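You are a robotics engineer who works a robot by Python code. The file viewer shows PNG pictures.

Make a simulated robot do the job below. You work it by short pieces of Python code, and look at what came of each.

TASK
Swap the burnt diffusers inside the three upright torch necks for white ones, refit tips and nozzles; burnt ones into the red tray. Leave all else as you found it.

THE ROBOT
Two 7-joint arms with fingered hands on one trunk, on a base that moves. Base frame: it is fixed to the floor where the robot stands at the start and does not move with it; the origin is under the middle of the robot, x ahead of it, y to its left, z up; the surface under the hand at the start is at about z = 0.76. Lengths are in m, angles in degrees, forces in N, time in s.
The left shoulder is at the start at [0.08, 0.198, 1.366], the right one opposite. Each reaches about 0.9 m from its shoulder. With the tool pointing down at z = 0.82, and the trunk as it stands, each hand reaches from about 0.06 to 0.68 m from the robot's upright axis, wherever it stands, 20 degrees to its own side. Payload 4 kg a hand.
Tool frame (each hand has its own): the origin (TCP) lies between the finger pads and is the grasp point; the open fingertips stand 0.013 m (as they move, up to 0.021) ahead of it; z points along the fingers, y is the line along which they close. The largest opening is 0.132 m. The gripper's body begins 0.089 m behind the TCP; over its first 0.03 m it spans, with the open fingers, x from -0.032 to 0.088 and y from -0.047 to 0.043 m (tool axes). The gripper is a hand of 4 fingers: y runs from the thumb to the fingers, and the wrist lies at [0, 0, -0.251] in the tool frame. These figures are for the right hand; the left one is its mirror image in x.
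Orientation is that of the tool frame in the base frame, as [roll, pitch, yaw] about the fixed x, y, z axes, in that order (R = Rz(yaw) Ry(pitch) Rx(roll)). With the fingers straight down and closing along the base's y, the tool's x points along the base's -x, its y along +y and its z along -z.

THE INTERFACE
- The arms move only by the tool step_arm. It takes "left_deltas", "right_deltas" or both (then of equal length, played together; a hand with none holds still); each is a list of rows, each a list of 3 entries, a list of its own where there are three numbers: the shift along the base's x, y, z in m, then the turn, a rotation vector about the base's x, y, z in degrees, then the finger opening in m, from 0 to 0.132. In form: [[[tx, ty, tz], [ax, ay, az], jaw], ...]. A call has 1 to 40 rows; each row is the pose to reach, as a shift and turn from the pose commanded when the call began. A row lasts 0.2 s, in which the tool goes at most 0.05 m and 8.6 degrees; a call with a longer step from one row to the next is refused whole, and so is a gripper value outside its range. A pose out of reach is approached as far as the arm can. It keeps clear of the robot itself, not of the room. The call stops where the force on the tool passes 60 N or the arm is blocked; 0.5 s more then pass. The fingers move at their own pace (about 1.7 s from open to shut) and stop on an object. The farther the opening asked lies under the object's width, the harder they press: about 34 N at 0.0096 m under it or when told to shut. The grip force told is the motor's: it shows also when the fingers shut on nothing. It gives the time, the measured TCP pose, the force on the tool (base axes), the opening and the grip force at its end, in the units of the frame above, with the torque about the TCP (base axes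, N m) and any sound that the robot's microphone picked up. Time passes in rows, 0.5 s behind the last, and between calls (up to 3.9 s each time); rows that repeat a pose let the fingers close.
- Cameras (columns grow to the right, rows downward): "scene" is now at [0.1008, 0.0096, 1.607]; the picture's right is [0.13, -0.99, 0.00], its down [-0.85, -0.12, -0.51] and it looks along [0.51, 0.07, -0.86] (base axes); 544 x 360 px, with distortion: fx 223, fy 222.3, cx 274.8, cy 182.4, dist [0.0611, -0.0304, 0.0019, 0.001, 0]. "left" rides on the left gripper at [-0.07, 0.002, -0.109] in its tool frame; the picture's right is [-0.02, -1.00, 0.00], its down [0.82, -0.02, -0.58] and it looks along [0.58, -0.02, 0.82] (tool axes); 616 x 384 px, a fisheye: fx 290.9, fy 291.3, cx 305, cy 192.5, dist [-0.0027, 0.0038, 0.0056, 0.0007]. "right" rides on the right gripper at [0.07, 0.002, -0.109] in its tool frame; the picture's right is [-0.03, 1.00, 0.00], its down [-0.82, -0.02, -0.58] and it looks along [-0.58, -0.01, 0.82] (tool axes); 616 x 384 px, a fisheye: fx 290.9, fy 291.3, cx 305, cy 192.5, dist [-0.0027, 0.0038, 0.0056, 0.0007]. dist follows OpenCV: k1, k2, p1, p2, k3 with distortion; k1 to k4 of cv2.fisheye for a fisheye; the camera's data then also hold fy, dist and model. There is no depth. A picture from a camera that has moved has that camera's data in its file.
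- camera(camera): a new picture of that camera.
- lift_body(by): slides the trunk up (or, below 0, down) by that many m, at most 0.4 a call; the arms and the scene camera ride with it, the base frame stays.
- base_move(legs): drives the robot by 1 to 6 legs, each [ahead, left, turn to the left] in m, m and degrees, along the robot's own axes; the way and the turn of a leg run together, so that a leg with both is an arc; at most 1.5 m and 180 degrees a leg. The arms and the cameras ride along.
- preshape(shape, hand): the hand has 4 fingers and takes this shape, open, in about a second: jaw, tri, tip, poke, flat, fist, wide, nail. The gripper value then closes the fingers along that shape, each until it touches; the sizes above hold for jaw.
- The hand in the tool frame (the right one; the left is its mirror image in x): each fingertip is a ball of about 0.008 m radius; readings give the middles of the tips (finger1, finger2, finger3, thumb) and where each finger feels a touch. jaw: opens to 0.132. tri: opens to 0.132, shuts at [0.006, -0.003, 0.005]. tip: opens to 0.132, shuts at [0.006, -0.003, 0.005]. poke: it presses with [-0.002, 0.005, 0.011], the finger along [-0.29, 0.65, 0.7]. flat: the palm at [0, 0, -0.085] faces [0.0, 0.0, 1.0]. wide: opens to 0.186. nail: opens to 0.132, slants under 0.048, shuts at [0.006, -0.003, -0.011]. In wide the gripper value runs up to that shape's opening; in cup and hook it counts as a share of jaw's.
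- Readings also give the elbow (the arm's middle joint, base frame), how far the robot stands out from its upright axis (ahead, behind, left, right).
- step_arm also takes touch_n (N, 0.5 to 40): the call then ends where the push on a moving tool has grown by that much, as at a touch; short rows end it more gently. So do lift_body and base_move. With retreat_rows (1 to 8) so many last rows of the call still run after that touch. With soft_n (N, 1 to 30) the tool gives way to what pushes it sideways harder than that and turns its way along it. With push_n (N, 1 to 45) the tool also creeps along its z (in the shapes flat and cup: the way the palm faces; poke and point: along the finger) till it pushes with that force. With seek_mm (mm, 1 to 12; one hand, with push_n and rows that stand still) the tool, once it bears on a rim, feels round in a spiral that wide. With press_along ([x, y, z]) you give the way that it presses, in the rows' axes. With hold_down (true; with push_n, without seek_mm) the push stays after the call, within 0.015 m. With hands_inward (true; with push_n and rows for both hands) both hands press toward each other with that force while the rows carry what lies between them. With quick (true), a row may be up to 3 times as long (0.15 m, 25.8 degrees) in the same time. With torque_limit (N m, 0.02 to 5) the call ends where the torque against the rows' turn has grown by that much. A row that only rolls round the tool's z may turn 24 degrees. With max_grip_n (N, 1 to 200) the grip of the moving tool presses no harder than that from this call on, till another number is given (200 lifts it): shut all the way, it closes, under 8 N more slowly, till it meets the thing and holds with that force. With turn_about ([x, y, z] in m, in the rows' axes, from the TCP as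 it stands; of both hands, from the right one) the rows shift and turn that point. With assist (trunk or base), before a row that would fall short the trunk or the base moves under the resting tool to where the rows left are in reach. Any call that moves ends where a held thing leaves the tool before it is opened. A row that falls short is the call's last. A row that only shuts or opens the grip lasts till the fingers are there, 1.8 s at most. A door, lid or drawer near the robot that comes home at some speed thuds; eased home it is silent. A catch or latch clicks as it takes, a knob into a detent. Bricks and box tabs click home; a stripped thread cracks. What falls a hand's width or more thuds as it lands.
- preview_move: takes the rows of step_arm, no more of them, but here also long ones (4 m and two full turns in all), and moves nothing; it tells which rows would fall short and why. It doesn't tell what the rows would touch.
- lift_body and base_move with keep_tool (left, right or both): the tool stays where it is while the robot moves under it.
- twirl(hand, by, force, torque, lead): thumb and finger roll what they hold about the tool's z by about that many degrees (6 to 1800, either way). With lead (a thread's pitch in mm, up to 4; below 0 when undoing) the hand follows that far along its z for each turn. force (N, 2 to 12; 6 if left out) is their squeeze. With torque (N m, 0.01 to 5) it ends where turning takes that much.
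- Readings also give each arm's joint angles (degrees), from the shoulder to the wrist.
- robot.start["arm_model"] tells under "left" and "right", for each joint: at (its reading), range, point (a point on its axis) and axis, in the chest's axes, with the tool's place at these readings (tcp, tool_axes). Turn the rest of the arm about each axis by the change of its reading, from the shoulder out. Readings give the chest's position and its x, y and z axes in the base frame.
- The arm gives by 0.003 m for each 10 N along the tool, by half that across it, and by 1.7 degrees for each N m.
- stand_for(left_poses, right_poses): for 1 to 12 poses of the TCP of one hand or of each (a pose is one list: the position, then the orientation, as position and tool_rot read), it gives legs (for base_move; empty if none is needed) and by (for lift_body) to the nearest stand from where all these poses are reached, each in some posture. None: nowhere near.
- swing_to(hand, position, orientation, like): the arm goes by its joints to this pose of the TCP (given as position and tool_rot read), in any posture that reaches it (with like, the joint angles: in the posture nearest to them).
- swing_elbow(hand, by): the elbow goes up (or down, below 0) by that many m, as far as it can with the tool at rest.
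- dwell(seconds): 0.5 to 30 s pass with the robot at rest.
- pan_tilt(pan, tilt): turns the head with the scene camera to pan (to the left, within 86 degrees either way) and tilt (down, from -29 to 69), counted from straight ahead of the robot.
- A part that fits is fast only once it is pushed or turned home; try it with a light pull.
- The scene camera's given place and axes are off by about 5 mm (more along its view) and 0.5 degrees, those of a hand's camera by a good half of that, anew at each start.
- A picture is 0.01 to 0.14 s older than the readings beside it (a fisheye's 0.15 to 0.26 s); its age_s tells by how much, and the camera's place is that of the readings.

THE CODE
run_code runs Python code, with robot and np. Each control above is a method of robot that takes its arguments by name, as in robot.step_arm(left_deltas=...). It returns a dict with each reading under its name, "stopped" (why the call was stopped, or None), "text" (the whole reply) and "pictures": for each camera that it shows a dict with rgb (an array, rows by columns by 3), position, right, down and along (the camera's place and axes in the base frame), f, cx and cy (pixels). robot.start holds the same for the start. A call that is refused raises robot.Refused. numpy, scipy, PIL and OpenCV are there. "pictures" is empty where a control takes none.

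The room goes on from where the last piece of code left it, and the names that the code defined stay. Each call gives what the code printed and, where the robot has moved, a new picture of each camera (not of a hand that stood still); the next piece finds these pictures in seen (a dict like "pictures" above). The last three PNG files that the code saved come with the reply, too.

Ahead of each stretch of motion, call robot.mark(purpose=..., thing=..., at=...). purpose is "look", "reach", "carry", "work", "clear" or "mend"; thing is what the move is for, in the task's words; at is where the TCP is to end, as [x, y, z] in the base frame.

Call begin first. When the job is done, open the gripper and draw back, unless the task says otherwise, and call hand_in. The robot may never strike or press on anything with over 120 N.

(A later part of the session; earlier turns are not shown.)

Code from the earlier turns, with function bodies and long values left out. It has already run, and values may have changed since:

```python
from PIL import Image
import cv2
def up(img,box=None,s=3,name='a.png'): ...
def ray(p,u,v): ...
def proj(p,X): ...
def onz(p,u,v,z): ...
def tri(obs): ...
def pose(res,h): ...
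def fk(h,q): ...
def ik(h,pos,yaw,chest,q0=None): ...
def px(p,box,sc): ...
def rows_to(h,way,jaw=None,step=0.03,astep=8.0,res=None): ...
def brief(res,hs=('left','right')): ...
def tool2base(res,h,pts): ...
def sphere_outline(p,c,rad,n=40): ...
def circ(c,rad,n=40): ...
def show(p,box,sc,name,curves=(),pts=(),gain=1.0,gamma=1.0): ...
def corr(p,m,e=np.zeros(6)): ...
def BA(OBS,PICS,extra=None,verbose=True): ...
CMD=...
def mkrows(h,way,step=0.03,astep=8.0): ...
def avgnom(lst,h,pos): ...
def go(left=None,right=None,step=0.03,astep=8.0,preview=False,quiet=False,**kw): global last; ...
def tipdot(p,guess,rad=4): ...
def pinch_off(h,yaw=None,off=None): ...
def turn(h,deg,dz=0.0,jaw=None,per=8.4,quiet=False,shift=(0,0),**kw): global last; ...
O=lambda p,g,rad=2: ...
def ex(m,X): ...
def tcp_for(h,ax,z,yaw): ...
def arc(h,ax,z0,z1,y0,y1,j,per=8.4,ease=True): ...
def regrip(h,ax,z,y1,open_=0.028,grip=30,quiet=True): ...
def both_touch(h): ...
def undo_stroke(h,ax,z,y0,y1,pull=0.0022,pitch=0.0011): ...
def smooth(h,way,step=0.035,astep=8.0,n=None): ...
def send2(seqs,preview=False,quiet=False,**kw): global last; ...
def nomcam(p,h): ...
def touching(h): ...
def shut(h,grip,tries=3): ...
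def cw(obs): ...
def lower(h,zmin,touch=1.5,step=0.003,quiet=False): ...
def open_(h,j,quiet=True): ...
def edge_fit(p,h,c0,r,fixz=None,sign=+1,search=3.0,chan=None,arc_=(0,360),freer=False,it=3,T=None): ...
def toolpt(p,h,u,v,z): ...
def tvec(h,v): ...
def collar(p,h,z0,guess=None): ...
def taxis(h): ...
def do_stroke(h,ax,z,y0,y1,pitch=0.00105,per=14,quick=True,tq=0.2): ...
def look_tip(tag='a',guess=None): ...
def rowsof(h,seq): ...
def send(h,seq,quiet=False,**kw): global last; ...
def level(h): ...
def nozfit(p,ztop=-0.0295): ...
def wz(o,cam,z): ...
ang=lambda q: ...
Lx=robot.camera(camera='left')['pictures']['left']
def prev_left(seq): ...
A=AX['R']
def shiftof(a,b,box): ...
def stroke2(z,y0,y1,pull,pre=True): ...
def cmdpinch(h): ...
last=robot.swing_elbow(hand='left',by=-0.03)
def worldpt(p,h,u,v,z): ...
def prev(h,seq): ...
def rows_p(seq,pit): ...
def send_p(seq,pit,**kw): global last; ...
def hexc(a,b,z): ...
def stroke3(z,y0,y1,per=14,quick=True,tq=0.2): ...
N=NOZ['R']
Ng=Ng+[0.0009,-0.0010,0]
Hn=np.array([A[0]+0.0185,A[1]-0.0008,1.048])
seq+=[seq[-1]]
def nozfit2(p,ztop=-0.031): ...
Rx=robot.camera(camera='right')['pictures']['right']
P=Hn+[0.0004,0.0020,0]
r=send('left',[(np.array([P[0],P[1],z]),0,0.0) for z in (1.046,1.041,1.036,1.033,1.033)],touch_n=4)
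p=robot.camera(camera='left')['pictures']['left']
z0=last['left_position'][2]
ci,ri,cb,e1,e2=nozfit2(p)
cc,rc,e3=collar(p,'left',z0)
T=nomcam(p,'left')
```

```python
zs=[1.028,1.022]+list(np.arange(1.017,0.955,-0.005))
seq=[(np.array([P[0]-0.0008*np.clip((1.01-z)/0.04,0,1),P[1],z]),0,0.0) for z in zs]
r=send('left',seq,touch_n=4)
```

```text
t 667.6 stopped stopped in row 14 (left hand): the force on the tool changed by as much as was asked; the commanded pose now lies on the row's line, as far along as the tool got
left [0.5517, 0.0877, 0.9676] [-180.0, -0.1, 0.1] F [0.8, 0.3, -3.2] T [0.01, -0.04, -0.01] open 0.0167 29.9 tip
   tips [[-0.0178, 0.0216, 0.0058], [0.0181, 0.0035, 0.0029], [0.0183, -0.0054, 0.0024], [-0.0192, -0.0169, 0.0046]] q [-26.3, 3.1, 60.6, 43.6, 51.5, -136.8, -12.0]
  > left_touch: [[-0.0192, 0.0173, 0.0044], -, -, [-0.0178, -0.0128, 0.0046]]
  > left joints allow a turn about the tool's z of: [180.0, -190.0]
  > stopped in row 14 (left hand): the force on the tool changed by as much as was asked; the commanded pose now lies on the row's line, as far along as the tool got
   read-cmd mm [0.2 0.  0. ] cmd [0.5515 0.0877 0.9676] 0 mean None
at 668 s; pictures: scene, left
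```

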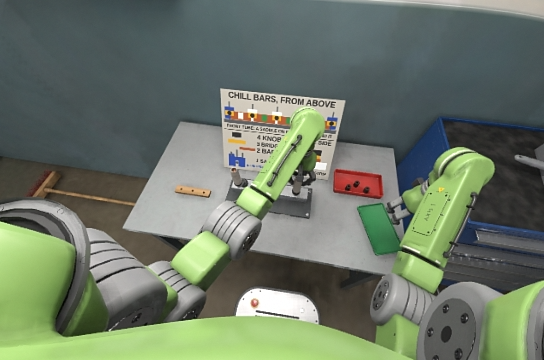

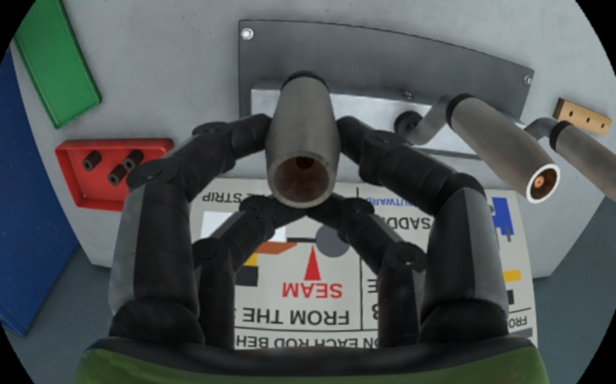

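```python
P=CMD['left']['p'].copy()
robot.mark(purpose='work',thing='press the right nozzle home',at=[float(P[0]),float(P[1]),0.957])
r=send('left',[(np.array([P[0],P[1],z]),0,0.0) for z in np.arange(0.9655,0.945,-0.002)],touch_n=25)
p=robot.camera(camera='left')['pictures']['left'];z0=last['left_position'][2]
show(p,(250,50,370,220),6,'a.png',gamma=0.7)
Rx=robot.camera(camera='right')['pictures']['right'];show(Rx,(500,230,616,345),8,'c.png',gamma=0.7)
```

```text
t 670.2 stopped None
left [0.5533, 0.0885, 0.9567] [179.8, 0.0, -0.1] F [-0.8, 0.8, 15.8] T [0.04, 0.31, -0.04] open 0.017 29.8 tip
   tips [[-0.0178, 0.0208, 0.004], [0.0181, 0.0035, 0.0029], [0.0183, -0.0054, 0.0024], [-0.0192, -0.0169, 0.0046]] q [-26.1, 4.0, 58.0, 43.7, 49.8, -134.1, -14.1]
  > left_touch: [[-0.0187, 0.016, 0.0042], -, -, [-0.0174, -0.0124, 0.0039]]
  > left joints allow a turn about the tool's z of: [170.0, -200.0]
  > heard: snap
   read-cmd mm [ 1.8  0.8 11.2] cmd [0.5515 0.0877 0.9455] 0 mean None
at 670 s; pictures: scene, left, a.png, c.png
```

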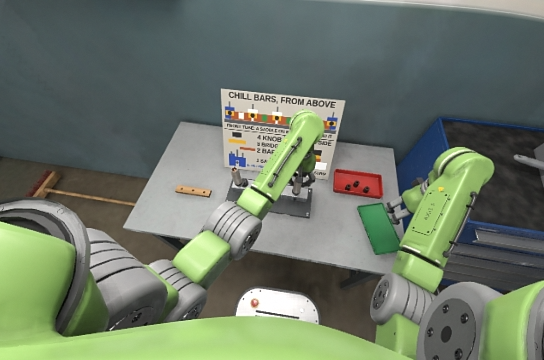

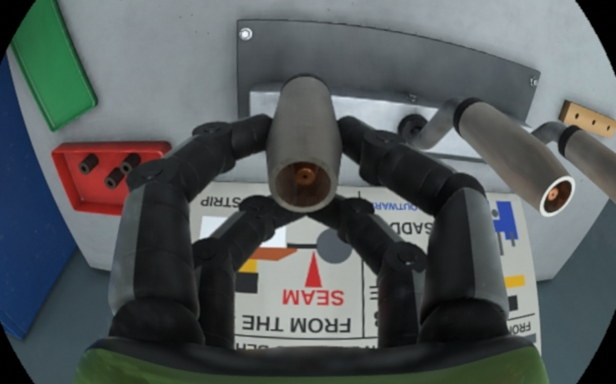

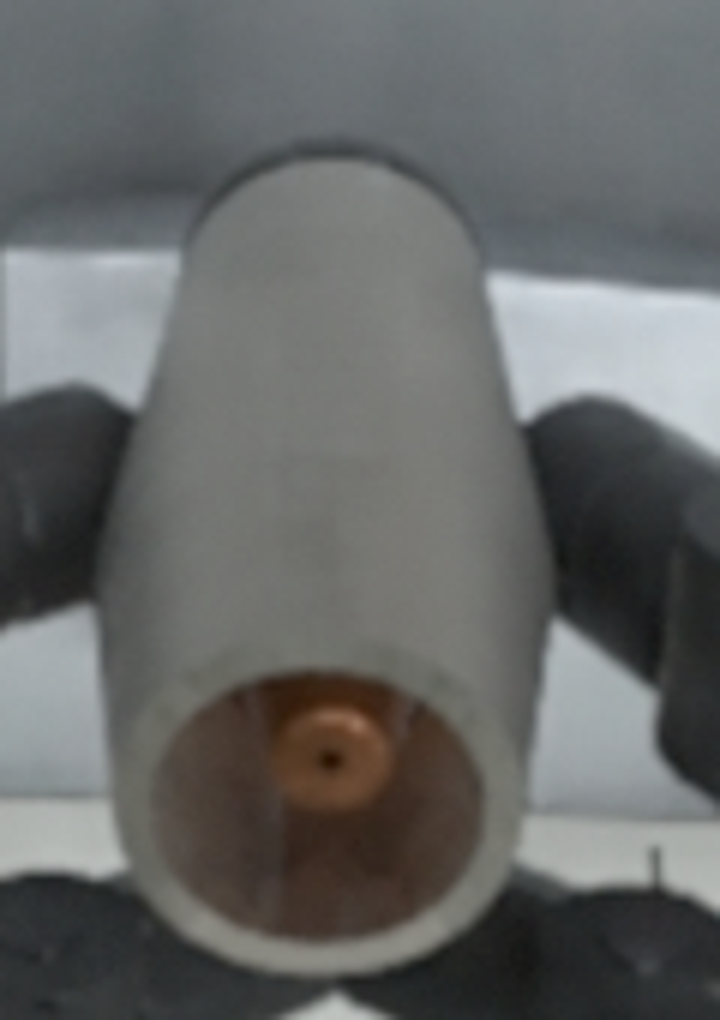

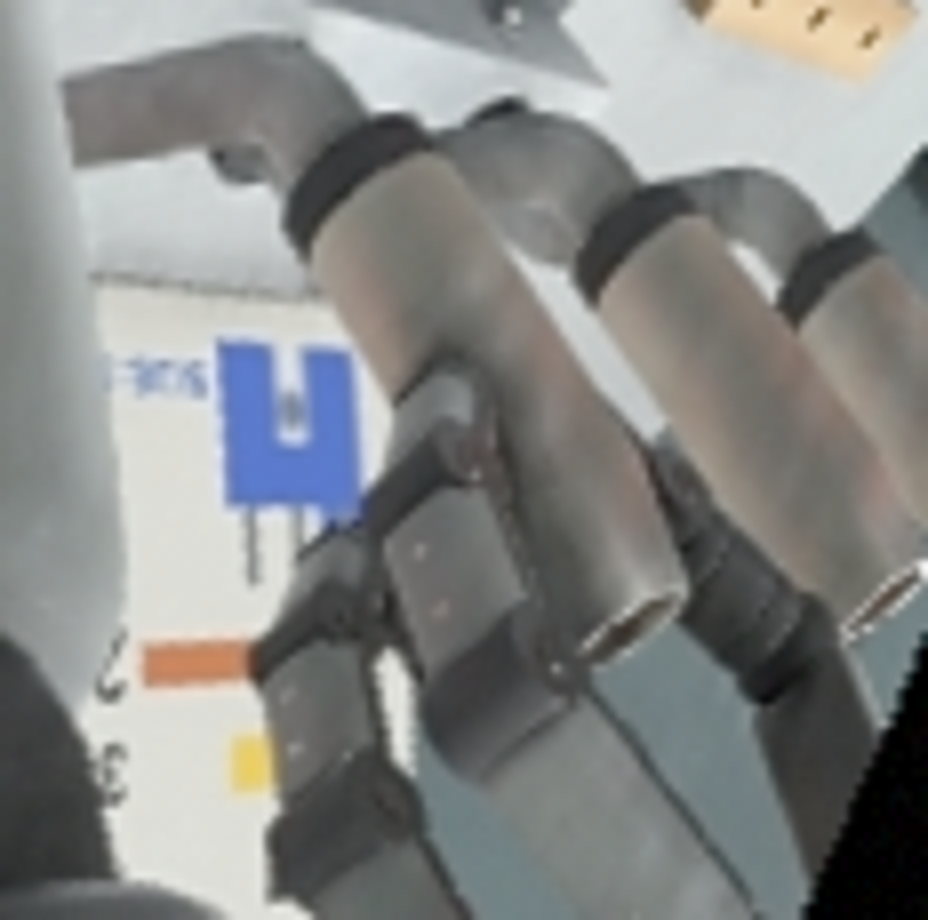

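```python
robot.mark(purpose='work',thing='check the right nozzle with a light pull',at=[float(P[0]),float(P[1]),0.959])
r=send('left',[(np.array([P[0],P[1],z]),0,0.0) for z in (0.950,0.955,0.959,0.959,0.959)])
Rx=robot.camera(camera='right')['pictures']['right'];show(Rx,(500,230,616,345),8,'c.png',gamma=0.7)
```

```text
t 671.3 stopped None
left [0.5517, 0.0883, 0.9595] [-180.0, 0.0, 0.1] F [-0.3, -0.3, -5.8] T [0.0, -0.08, 0.0] open 0.0165 30.3 tip
   tips [[-0.0178, 0.0208, 0.004], [0.0181, 0.0035, 0.0029], [0.0183, -0.0054, 0.0024], [-0.0192, -0.0169, 0.0046]] q [-26.3, 3.1, 59.3, 43.8, 50.1, -134.9, -13.4]
  > left_touch: [[-0.0185, 0.0159, 0.0035], -, -, [-0.0176, -0.013, 0.0037]]
  > left joints allow a turn about the tool's z of: [180.0, -200.0]
   read-cmd mm [0.2 0.6 0.5] cmd [0.5515 0.0877 0.959 ] 0 mean [0.03, -0.8, -4.79]
at 671 s; pictures: scene, c.png
```

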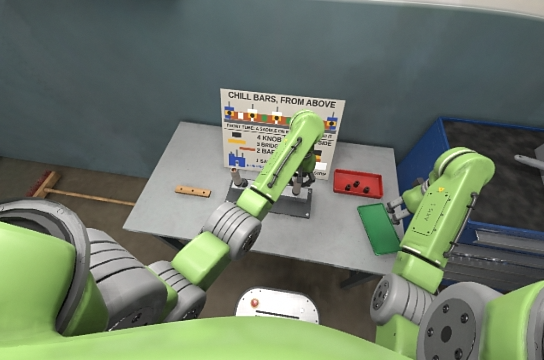

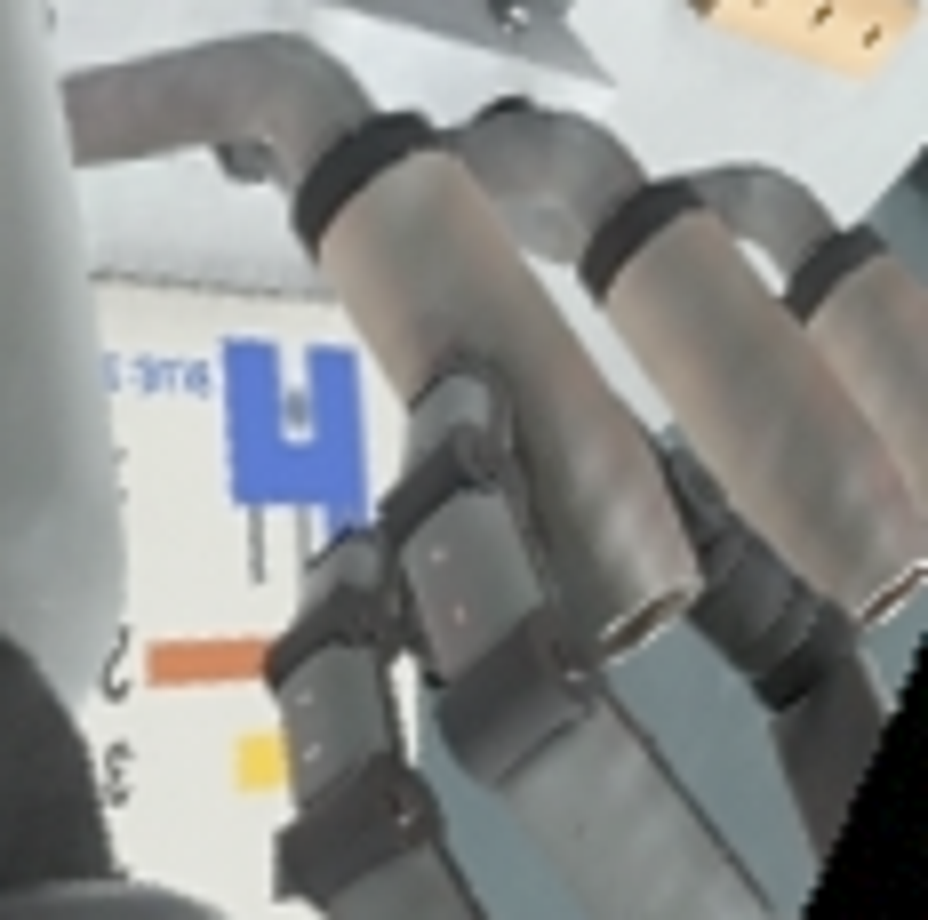

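```python
robot.mark(purpose='clear',thing='right nozzle',at=[0.41,0.27,1.0])
send('left',[(np.array([P[0],P[1],0.9572]),0,0.046)],quiet=True);print(last['left_opening'],last.get('left_touch'))
assert last['left_opening']>0.038
seq=smooth('left',[([P[0],P[1],1.012],0,0.046),([P[0]-0.015,P[1]+0.004,1.026],0,0.052),([0.47,0.13,1.026],0,0.07),([0.41,0.27,1.0],0,0.08)],step=0.033)
assert prev('left',seq)
r=send('left',seq)
Rx=robot.camera(camera='right')['pictures']['right'];show(Rx,(500,230,616,345),8,'c.png',gamma=0.7)
Sx=robot.camera(camera='scene')['pictures']['scene'];show(Sx,(150,80,420,270),4,'b.png')
Lx=robot.camera(camera='left')['pictures']['left'];show(Lx,(0,100,616,384),2,'a.png',gamma=0.8)
```

```text
0.0197 [[-0.0196, 0.0171, 0.0059], None, None, None]
Traceback (most recent call last):
  File "code167", line 3, in <module>
    assert last['left_opening']>0.038
           ^^^^^^^^^^^^^^^^^^^^^^^^^^
AssertionError
at 672 s; pictures: scene, left
```

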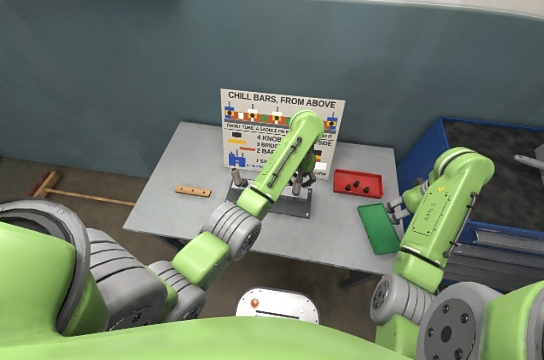

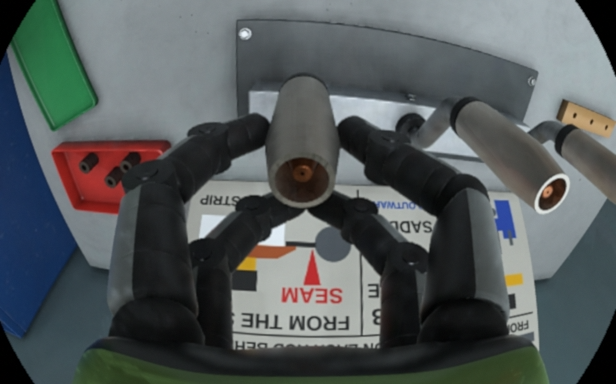

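```python
open_('left',0.046);print(last['left_opening'],last.get('left_touch'))
assert last['left_opening']>0.038
seq=smooth('left',[([P[0],P[1],1.012],0,0.046),([P[0]-0.015,P[1]+0.004,1.026],0,0.052),([0.47,0.13,1.026],0,0.07),([0.41,0.27,1.0],0,0.08)],step=0.033)
assert prev('left',seq)
r=send('left',seq)
Rx=robot.camera(camera='right')['pictures']['right'];show(Rx,(500,230,616,345),8,'c.png',gamma=0.7)
Sx=robot.camera(camera='scene')['pictures']['scene'];show(Sx,(150,80,420,270),4,'b.png')
Lx=robot.camera(camera='left')['pictures']['left'];show(Lx,(0,100,616,384),2,'a.png',gamma=0.8)
```

```text
0.046 None
12 ['every row is in reach']
t 675.7 stopped None
left [0.4108, 0.2709, 1.0032] [179.9, 0.0, 0.1] F [0.5, 0.7, 0.8] T [0.01, -0.01, 0.0] open 0.0785 0.0 tip
   tips [[-0.0175, 0.0473, 0.0054], [0.0184, 0.0468, 0.005], [0.0178, -0.0481, 0.0049], [-0.0186, -0.0483, 0.0046]] q [-5.7, -52.3, 90.0, 77.5, 65.4, -154.3, -18.8]
  > left joints allow a turn about the tool's z of: [160.0, -190.0]
   read-cmd mm [0.8 0.9 3.2] cmd [0.41 0.27 1.  ] 0.0 mean None
at 676 s; pictures: scene, left, c.png, b.png, a.png
```

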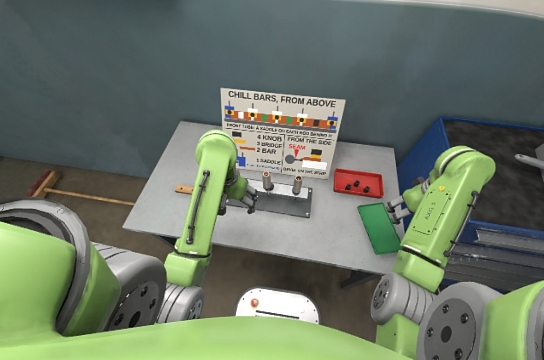

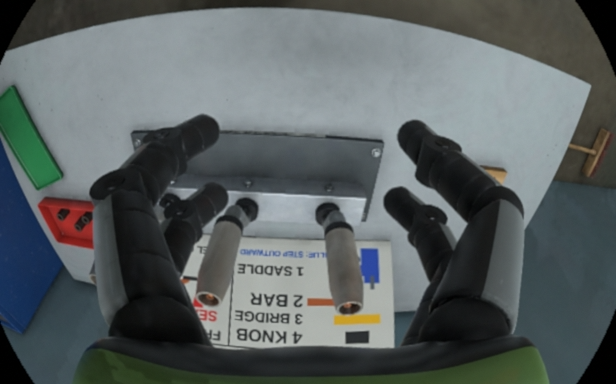

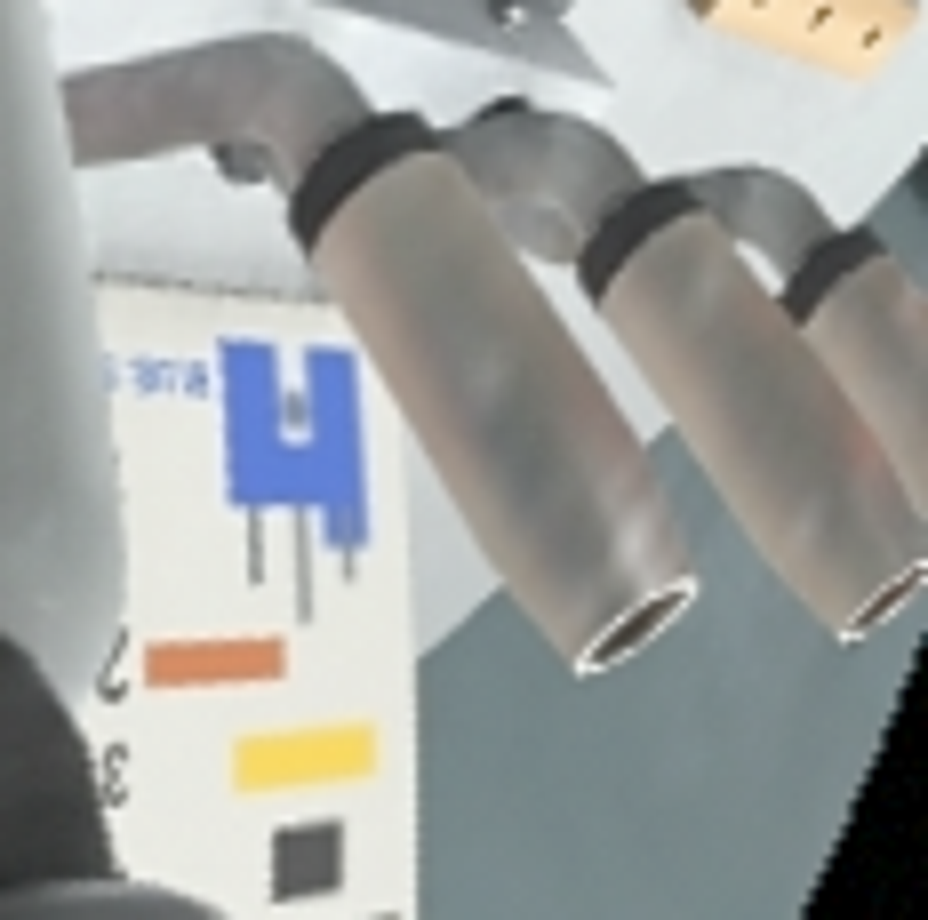

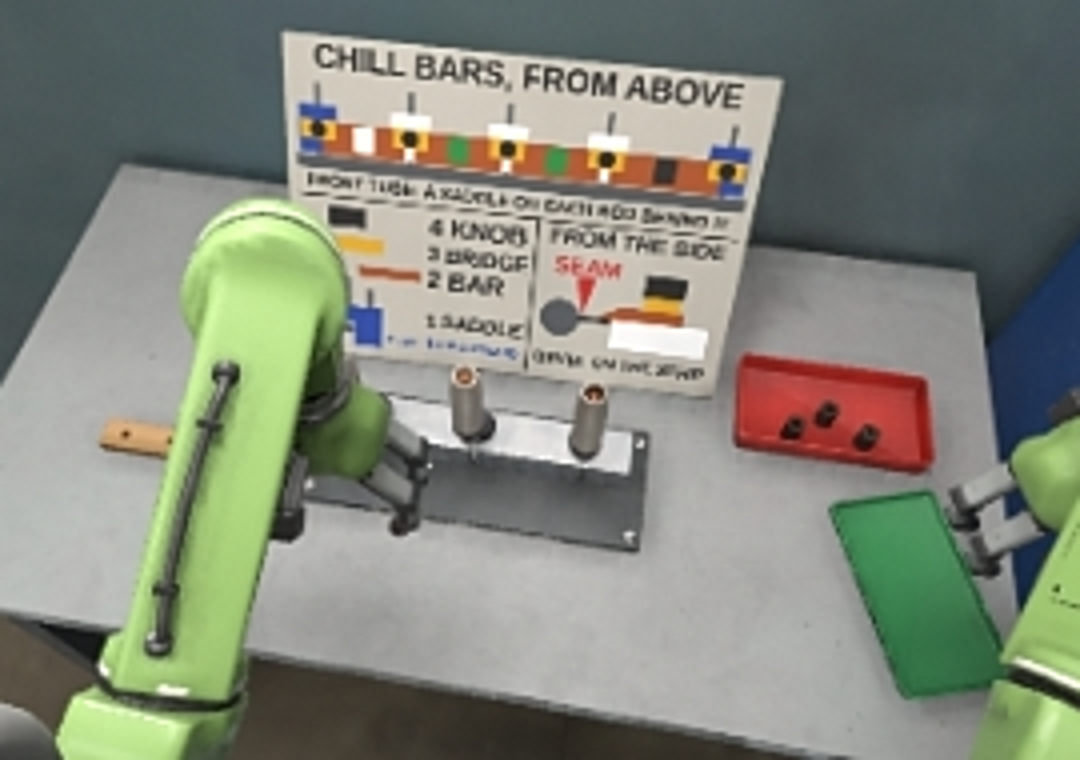

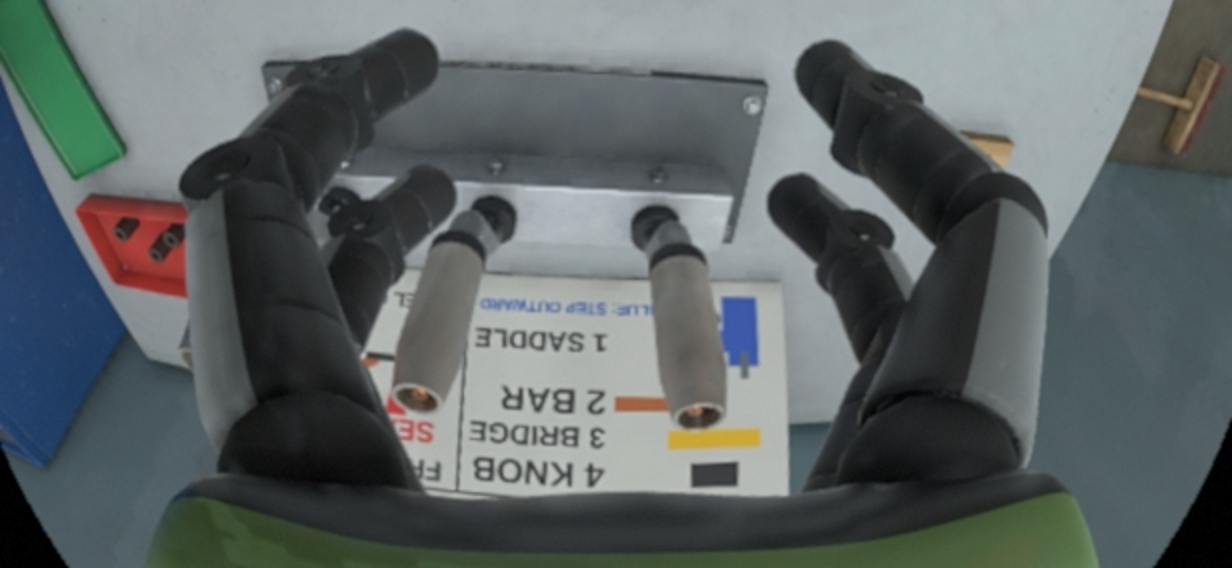

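```python
S0=robot.start['pictures']['scene']
def top(p,z=0.772,box=(0.30,0.85,-0.40,0.65),res=0.001):
    xs=np.arange(box[1],box[0],-res);ys=np.arange(box[3],box[2],-res);X,Y=np.meshgrid(xs,ys,indexing='ij')
    uv=proj(p,np.stack([X.ravel(),Y.ravel(),np.full(X.size,z)],1)).reshape(*X.shape,2).astype(np.float32)
    return cv2.remap(np.asarray(p['rgb']),uv[...,0],uv[...,1],cv2.INTER_CUBIC)
a,b=top(S0),top(Sx)
Image.fromarray(np.vstack([a,b])).save('a.png')
for nm,im in (('start',a),('now',b)):
    f=im.astype(float)
    for col,m in (('green',(f[...,1]>1.6*f[...,0])&(f[...,1]>1.15*f[...,2])&(f[...,1]>50)),('red',(f[...,0]>2*f[...,1])&(f[...,0]>70))):
        m=m.copy();m[:,:620]=False
        n,lab,st,cen=cv2.connectedComponentsWithStats(m.astype(np.uint8))
        if n<2: continue
        k=1+st[1:,4].argmax();pts=np.argwhere(lab==k)[:,::-1].astype(np.float32);(cx,cy),wh,ang=cv2.minAreaRect(pts)
        print(nm,col,round(0.85-cy/1000,3),round(0.65-cx/1000,3),np.round(wh),round(ang,1))
```

```text
start green 0.4 -0.206 [17. 26.] 82.9
start red 0.685 -0.128 [ 99. 122.] 1.4
now green 0.493 -0.249 [195. 113.] 73.1
now red 0.684 -0.178 [203. 122.] 2.0
at 676 s; pictures: a.png
```

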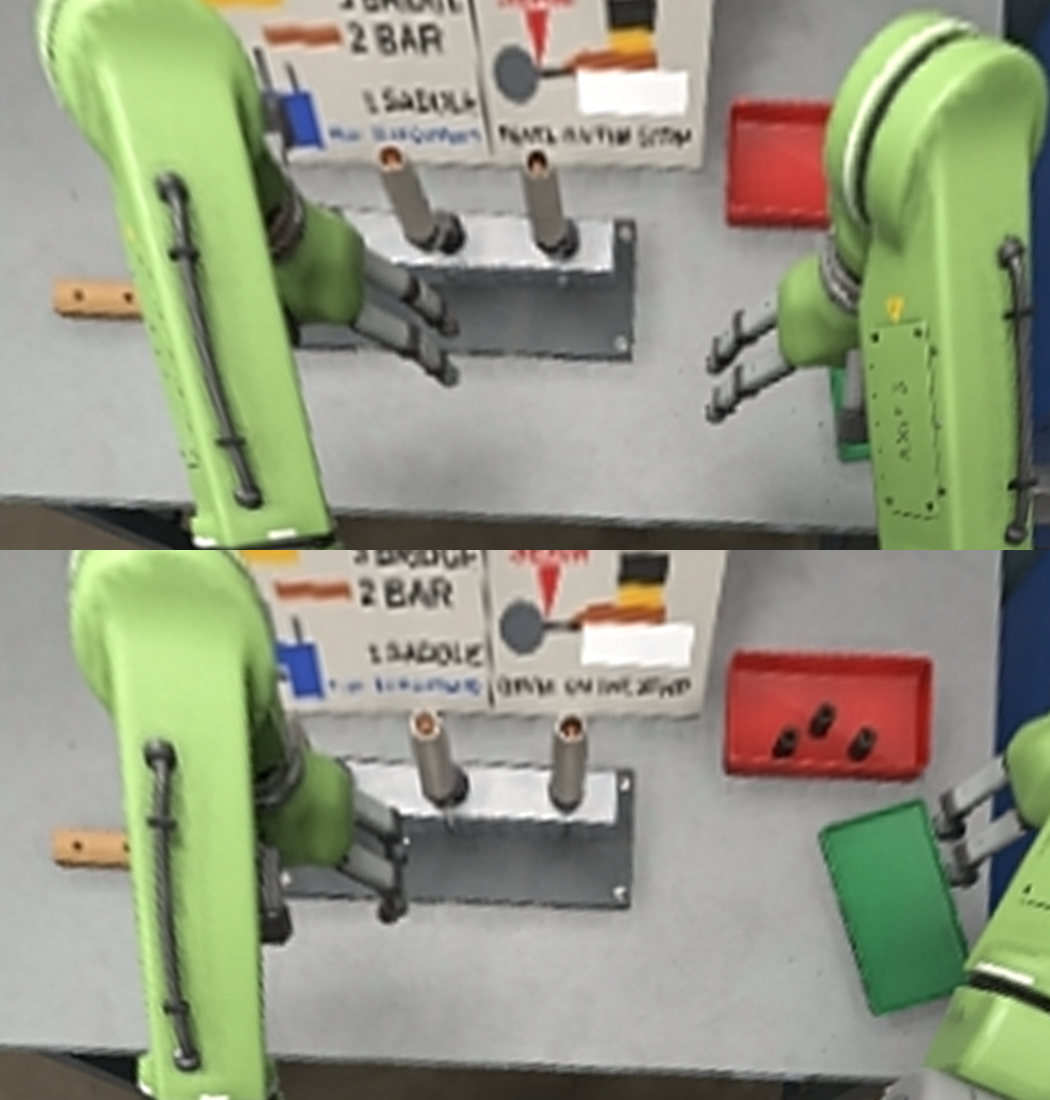

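Request:
hand_in()

```text
Handed in.
```

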